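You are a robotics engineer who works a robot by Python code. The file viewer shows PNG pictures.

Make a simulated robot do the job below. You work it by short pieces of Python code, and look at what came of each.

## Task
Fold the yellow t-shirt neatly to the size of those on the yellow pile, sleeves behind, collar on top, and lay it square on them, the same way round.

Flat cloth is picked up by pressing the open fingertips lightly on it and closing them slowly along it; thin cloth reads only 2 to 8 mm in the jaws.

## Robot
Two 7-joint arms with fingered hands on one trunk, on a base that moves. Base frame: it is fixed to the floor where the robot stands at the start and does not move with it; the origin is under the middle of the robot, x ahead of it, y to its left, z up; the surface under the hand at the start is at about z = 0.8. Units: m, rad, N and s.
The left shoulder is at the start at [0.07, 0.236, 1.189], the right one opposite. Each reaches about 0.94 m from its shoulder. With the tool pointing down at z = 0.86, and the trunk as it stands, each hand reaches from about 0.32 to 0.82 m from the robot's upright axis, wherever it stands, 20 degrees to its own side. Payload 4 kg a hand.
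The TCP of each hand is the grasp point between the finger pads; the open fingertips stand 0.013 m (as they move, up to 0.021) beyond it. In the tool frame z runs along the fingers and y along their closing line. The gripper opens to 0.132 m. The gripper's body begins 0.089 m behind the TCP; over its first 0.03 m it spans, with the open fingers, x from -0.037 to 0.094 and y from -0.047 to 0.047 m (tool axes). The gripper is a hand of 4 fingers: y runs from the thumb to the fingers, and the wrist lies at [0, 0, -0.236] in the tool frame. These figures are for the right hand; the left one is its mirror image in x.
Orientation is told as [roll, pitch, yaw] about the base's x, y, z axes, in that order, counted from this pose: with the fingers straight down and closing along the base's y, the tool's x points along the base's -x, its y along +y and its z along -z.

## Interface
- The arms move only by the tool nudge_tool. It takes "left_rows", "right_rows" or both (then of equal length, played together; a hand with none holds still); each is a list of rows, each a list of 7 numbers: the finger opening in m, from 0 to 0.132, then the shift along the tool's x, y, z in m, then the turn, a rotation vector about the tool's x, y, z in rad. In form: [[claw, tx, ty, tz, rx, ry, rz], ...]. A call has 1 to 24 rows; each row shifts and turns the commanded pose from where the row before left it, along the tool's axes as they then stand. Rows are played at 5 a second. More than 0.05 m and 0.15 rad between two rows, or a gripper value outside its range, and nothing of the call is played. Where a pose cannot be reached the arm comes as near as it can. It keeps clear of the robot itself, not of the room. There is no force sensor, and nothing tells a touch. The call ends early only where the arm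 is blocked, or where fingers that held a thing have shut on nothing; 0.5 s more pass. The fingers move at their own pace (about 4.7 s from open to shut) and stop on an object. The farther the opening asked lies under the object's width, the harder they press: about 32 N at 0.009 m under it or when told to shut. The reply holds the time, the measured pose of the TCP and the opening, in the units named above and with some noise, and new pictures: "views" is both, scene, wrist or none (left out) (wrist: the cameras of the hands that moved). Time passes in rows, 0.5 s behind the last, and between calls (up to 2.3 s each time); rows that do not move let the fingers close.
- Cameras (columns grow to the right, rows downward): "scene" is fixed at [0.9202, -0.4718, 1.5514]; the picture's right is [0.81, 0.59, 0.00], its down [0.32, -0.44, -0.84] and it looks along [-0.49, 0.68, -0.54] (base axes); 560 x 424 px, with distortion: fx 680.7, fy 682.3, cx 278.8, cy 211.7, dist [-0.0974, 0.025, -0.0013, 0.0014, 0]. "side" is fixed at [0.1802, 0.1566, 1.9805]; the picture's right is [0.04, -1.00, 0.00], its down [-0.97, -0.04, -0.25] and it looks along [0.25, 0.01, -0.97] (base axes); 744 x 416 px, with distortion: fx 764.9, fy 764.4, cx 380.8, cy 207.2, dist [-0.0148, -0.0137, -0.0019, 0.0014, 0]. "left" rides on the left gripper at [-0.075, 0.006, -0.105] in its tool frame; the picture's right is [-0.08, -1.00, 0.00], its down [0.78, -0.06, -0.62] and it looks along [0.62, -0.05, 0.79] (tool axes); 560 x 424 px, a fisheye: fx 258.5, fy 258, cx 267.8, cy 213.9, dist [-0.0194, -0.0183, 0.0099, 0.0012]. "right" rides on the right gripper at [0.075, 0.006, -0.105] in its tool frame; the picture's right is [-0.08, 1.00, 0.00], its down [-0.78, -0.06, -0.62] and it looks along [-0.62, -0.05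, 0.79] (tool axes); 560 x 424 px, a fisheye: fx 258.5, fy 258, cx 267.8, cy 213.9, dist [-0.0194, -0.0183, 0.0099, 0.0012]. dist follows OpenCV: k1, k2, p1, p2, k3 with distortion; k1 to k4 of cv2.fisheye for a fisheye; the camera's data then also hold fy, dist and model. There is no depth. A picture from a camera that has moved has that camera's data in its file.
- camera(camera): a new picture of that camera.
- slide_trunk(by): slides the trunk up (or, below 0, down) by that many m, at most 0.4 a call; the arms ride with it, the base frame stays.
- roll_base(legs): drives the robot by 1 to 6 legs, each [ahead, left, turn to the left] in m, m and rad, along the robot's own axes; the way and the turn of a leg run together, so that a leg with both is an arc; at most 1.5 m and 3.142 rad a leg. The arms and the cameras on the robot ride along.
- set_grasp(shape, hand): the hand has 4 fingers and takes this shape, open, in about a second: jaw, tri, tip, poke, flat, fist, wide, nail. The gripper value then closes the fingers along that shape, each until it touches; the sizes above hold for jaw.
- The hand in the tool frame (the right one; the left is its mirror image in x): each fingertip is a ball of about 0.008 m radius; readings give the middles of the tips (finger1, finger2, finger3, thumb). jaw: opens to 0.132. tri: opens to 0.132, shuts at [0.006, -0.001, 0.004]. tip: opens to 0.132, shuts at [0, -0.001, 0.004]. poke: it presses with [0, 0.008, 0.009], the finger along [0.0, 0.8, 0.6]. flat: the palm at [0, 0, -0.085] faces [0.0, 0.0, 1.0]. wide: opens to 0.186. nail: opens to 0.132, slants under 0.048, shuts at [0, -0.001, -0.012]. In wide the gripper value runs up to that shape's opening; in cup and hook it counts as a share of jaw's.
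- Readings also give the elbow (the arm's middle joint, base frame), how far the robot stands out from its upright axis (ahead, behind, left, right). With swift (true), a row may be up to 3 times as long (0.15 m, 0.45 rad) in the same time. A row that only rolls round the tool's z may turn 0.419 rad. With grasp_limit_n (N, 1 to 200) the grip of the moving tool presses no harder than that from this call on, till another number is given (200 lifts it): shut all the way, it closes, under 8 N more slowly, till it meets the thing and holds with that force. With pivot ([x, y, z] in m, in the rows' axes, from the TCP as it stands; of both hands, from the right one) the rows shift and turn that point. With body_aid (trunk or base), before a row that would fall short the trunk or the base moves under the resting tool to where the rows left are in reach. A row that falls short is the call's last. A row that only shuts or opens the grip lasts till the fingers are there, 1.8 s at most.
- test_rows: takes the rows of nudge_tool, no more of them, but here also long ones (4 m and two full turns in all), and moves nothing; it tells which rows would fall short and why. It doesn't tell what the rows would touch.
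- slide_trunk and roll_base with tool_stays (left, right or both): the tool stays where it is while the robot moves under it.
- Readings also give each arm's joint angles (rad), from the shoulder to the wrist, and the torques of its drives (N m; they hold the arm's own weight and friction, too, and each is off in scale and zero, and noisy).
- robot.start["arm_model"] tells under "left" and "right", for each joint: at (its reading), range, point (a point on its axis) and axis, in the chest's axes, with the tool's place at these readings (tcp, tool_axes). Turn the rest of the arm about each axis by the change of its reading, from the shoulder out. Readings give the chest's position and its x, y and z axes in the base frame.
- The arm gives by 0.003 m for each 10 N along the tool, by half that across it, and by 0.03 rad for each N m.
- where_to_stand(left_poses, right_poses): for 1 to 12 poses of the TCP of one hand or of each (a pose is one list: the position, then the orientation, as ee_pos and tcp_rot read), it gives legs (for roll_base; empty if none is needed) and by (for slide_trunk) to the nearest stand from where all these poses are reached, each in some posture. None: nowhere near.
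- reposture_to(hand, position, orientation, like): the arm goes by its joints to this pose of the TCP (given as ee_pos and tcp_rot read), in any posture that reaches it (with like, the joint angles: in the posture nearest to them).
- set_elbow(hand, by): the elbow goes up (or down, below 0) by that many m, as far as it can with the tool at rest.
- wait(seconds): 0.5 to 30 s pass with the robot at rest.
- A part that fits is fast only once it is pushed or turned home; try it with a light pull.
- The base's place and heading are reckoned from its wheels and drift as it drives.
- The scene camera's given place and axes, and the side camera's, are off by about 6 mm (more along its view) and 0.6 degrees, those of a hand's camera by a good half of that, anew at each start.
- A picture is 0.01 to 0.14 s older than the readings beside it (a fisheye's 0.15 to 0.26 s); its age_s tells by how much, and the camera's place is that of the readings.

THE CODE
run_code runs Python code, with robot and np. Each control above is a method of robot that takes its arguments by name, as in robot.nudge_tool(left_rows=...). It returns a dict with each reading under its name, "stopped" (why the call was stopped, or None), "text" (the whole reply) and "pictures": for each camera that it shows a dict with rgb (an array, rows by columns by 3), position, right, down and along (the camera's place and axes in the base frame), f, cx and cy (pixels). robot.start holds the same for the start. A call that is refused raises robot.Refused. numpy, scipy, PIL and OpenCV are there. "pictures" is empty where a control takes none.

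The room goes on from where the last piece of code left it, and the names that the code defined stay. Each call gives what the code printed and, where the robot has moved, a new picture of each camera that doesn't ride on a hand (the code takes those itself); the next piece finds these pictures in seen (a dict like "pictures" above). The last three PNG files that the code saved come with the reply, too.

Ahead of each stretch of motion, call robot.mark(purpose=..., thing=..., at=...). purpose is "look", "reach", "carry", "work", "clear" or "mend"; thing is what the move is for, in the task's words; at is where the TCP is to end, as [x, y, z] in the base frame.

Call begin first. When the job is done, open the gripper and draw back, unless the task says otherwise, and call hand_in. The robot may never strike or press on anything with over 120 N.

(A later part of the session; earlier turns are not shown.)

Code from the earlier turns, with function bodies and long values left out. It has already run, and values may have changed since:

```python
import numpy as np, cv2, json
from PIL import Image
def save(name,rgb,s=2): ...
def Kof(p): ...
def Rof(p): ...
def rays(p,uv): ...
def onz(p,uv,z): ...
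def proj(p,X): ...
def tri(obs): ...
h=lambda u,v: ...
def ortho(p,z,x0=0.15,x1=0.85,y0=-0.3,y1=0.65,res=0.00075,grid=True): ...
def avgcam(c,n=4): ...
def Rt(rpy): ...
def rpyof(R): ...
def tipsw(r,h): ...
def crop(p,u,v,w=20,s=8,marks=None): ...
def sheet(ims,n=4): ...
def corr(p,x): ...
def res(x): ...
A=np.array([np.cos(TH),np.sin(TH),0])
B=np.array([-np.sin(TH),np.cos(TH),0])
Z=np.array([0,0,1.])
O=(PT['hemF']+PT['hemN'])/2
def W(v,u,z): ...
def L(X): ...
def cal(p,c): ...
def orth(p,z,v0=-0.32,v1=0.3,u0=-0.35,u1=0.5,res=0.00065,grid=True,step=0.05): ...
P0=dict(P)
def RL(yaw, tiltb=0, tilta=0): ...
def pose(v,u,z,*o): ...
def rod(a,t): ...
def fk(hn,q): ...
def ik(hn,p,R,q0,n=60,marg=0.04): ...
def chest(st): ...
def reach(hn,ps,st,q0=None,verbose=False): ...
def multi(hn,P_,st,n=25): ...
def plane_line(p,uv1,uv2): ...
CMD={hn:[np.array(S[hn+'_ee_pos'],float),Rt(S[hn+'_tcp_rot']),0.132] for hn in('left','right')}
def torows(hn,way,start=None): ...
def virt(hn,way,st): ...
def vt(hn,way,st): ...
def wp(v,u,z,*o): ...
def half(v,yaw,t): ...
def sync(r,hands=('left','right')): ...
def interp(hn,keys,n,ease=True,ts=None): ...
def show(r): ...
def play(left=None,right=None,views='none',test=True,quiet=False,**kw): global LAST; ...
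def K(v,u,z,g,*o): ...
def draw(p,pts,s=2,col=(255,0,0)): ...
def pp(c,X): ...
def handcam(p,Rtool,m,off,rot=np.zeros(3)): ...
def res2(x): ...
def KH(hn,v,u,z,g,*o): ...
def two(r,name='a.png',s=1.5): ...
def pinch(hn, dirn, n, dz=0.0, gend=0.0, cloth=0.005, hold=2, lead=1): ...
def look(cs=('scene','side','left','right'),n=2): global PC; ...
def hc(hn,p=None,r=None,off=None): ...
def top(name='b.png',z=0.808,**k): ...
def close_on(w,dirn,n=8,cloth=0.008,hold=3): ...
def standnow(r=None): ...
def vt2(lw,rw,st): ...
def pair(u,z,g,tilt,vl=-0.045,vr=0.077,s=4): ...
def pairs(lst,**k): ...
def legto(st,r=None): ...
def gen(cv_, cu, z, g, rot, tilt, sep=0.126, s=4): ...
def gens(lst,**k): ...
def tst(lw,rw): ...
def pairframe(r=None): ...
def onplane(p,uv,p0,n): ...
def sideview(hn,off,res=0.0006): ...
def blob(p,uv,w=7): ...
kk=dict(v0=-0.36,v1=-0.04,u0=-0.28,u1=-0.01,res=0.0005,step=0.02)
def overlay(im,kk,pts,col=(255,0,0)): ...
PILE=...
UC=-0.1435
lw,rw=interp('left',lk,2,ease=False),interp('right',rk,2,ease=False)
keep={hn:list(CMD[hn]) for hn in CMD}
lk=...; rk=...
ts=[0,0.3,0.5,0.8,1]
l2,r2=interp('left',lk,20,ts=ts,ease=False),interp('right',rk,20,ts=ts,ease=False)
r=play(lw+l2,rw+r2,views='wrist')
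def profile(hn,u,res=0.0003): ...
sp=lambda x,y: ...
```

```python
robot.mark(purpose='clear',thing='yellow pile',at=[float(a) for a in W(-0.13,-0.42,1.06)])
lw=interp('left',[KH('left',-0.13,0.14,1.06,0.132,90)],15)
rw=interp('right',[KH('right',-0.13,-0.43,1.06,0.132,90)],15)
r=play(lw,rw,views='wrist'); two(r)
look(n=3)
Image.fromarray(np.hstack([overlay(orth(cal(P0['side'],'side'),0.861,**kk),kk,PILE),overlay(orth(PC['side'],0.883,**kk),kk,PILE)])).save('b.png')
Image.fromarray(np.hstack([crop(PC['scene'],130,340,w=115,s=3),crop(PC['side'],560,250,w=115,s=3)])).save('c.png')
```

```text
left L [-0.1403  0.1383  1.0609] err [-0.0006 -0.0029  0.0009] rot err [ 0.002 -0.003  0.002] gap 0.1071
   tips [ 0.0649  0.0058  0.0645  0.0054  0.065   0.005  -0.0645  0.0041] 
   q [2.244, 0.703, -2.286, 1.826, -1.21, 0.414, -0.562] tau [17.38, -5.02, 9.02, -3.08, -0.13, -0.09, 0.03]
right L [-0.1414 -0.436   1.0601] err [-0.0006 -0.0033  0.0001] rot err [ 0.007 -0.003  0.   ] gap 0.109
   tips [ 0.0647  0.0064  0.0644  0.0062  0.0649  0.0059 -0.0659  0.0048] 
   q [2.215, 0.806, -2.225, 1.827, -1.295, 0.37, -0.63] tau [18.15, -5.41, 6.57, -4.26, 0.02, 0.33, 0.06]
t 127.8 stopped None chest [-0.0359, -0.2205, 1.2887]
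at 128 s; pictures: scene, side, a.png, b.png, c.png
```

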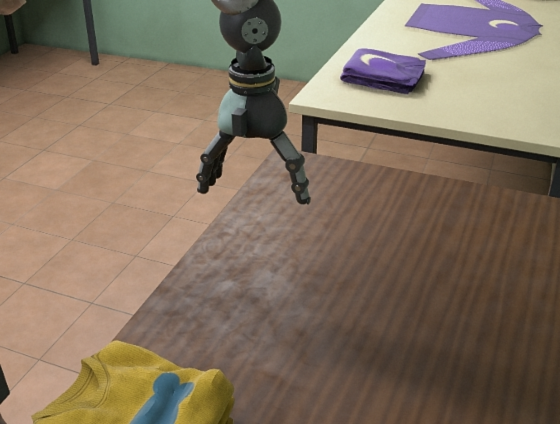

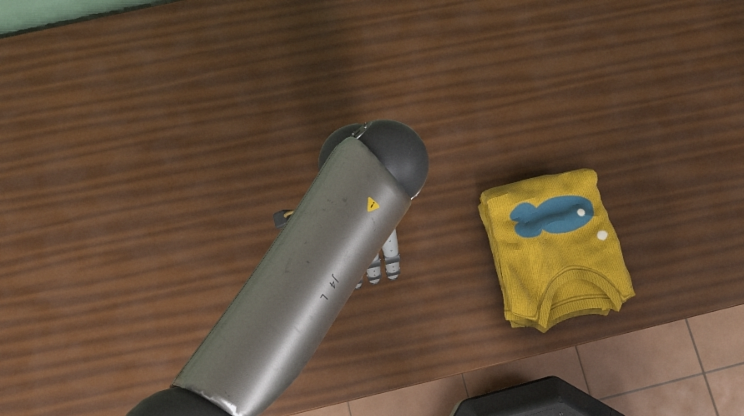

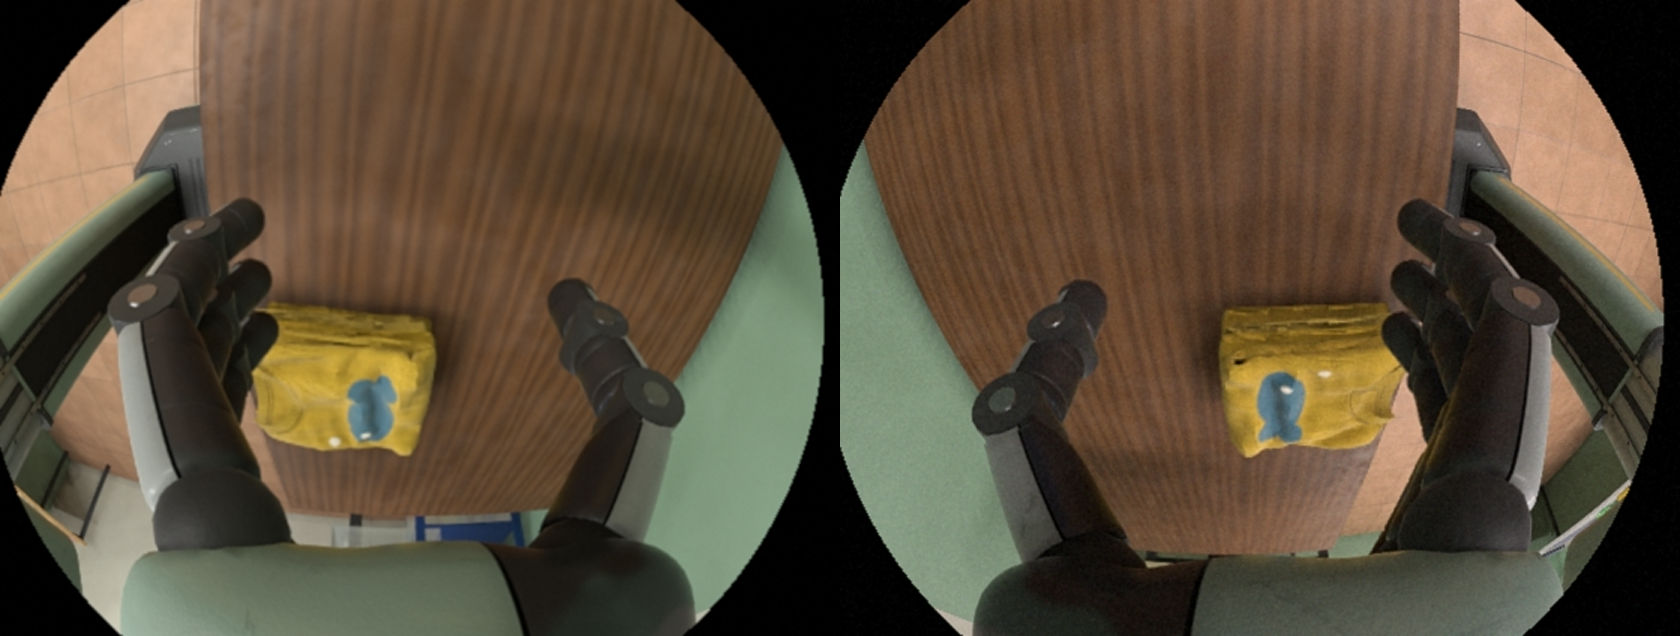

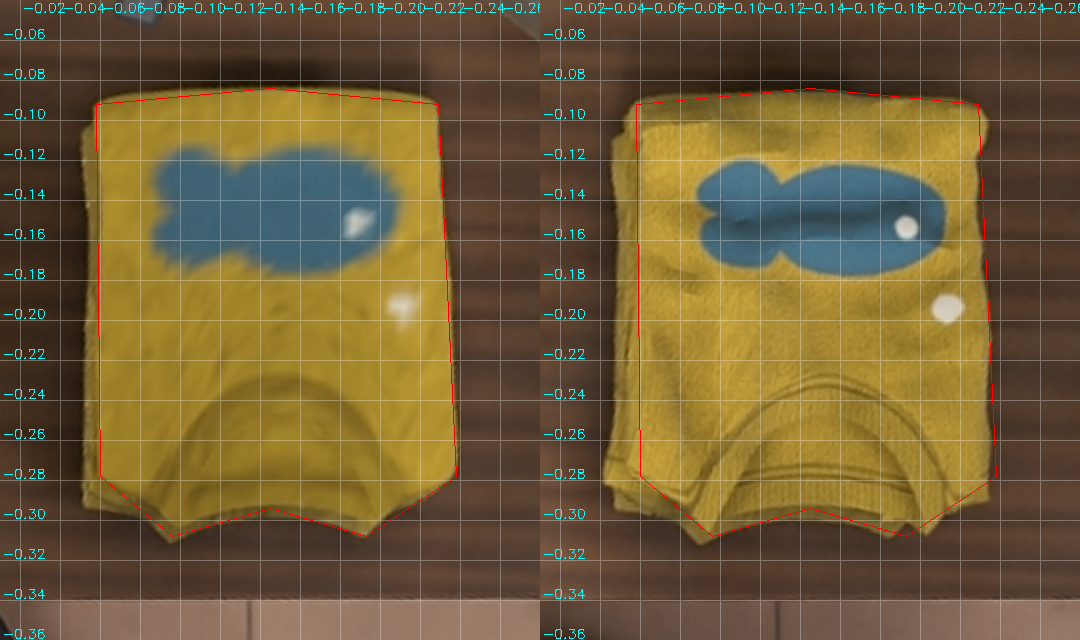

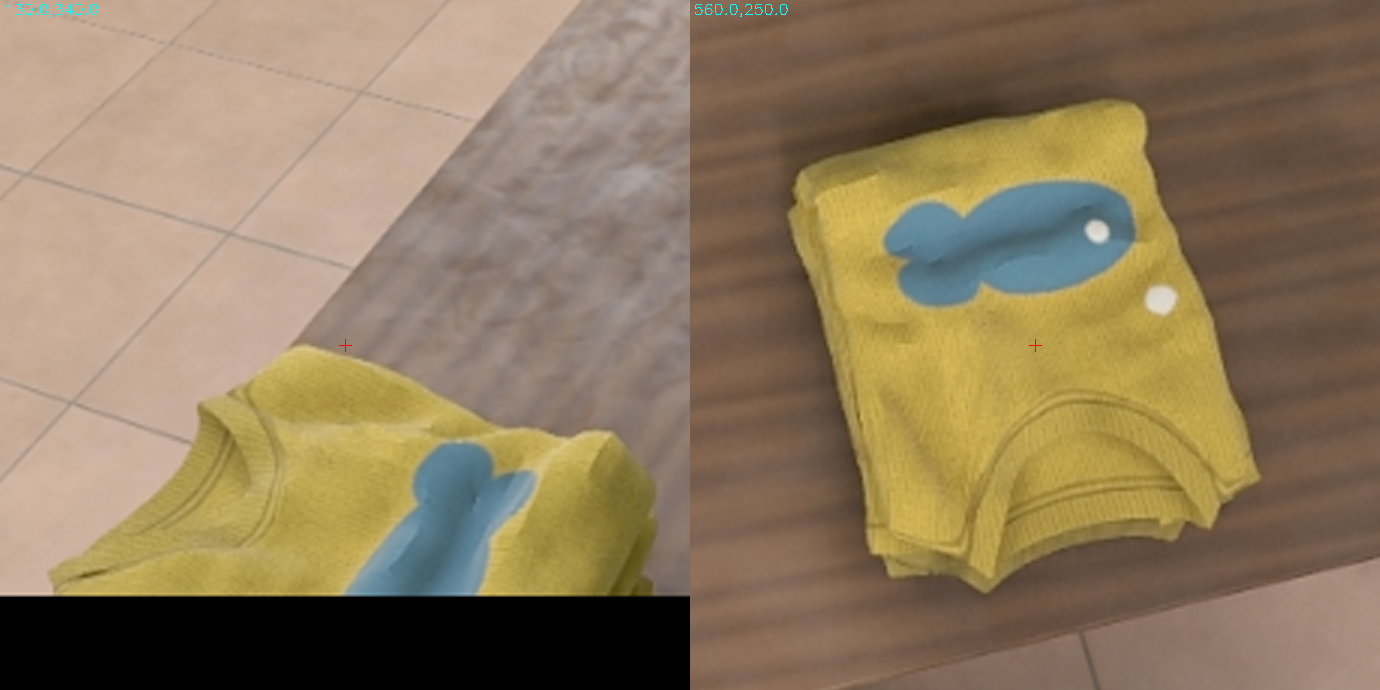

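```python
look(n=4)
X,e=tri([(PC['side'],(487.7,198.3)),(PC['scene'],(218.7,369))]); print('far left corner top',L(X),np.round(e,4))
Image.fromarray(np.hstack([crop(PC['left'],228,252,w=75,s=5),crop(PC['right'],315,252,w=75,s=5)])).save('a.png')
```

```text
far left corner top [-0.1068 -0.0621  0.8965] [0.0019 0.0019]
at 128 s; pictures: a.png
```

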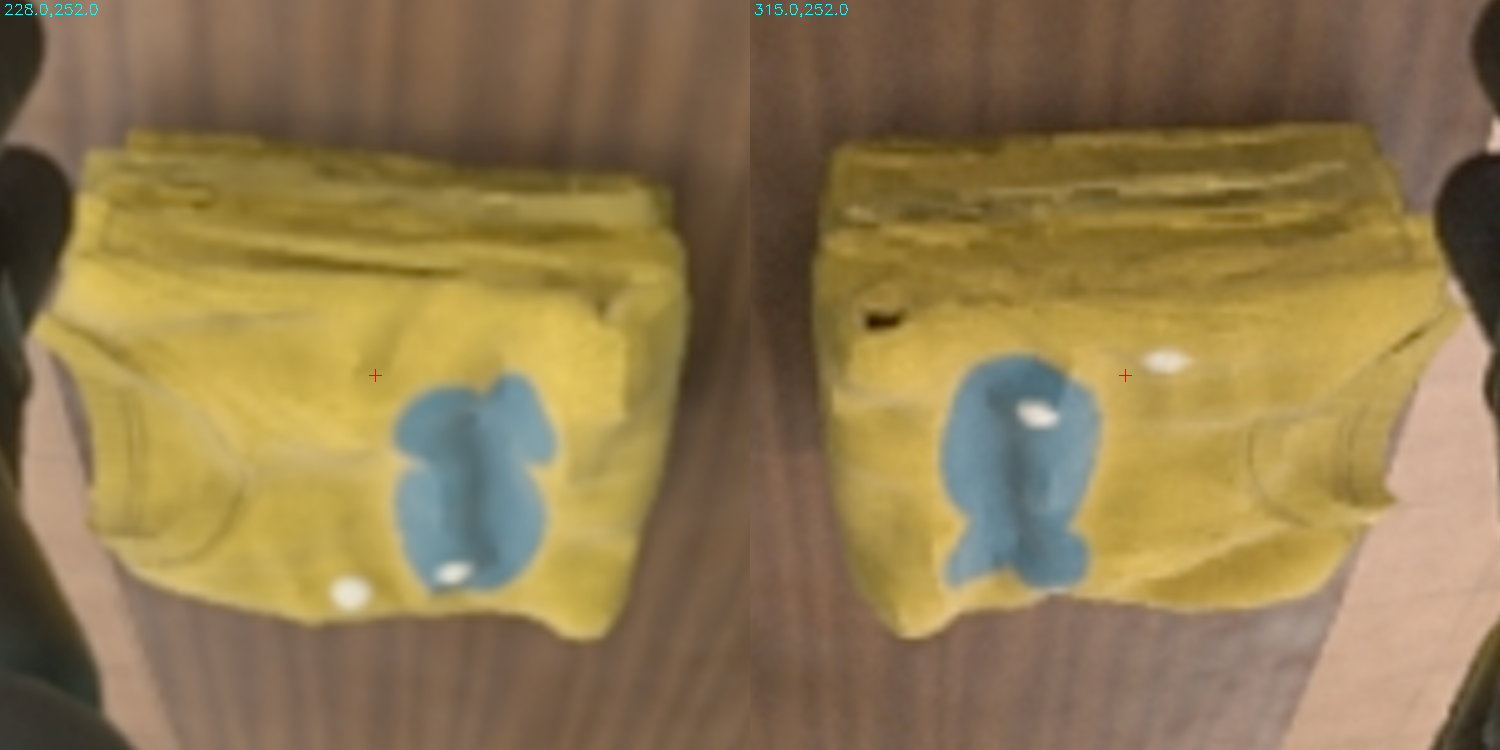

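Request:
hand_in()

```text
Handed in.
```

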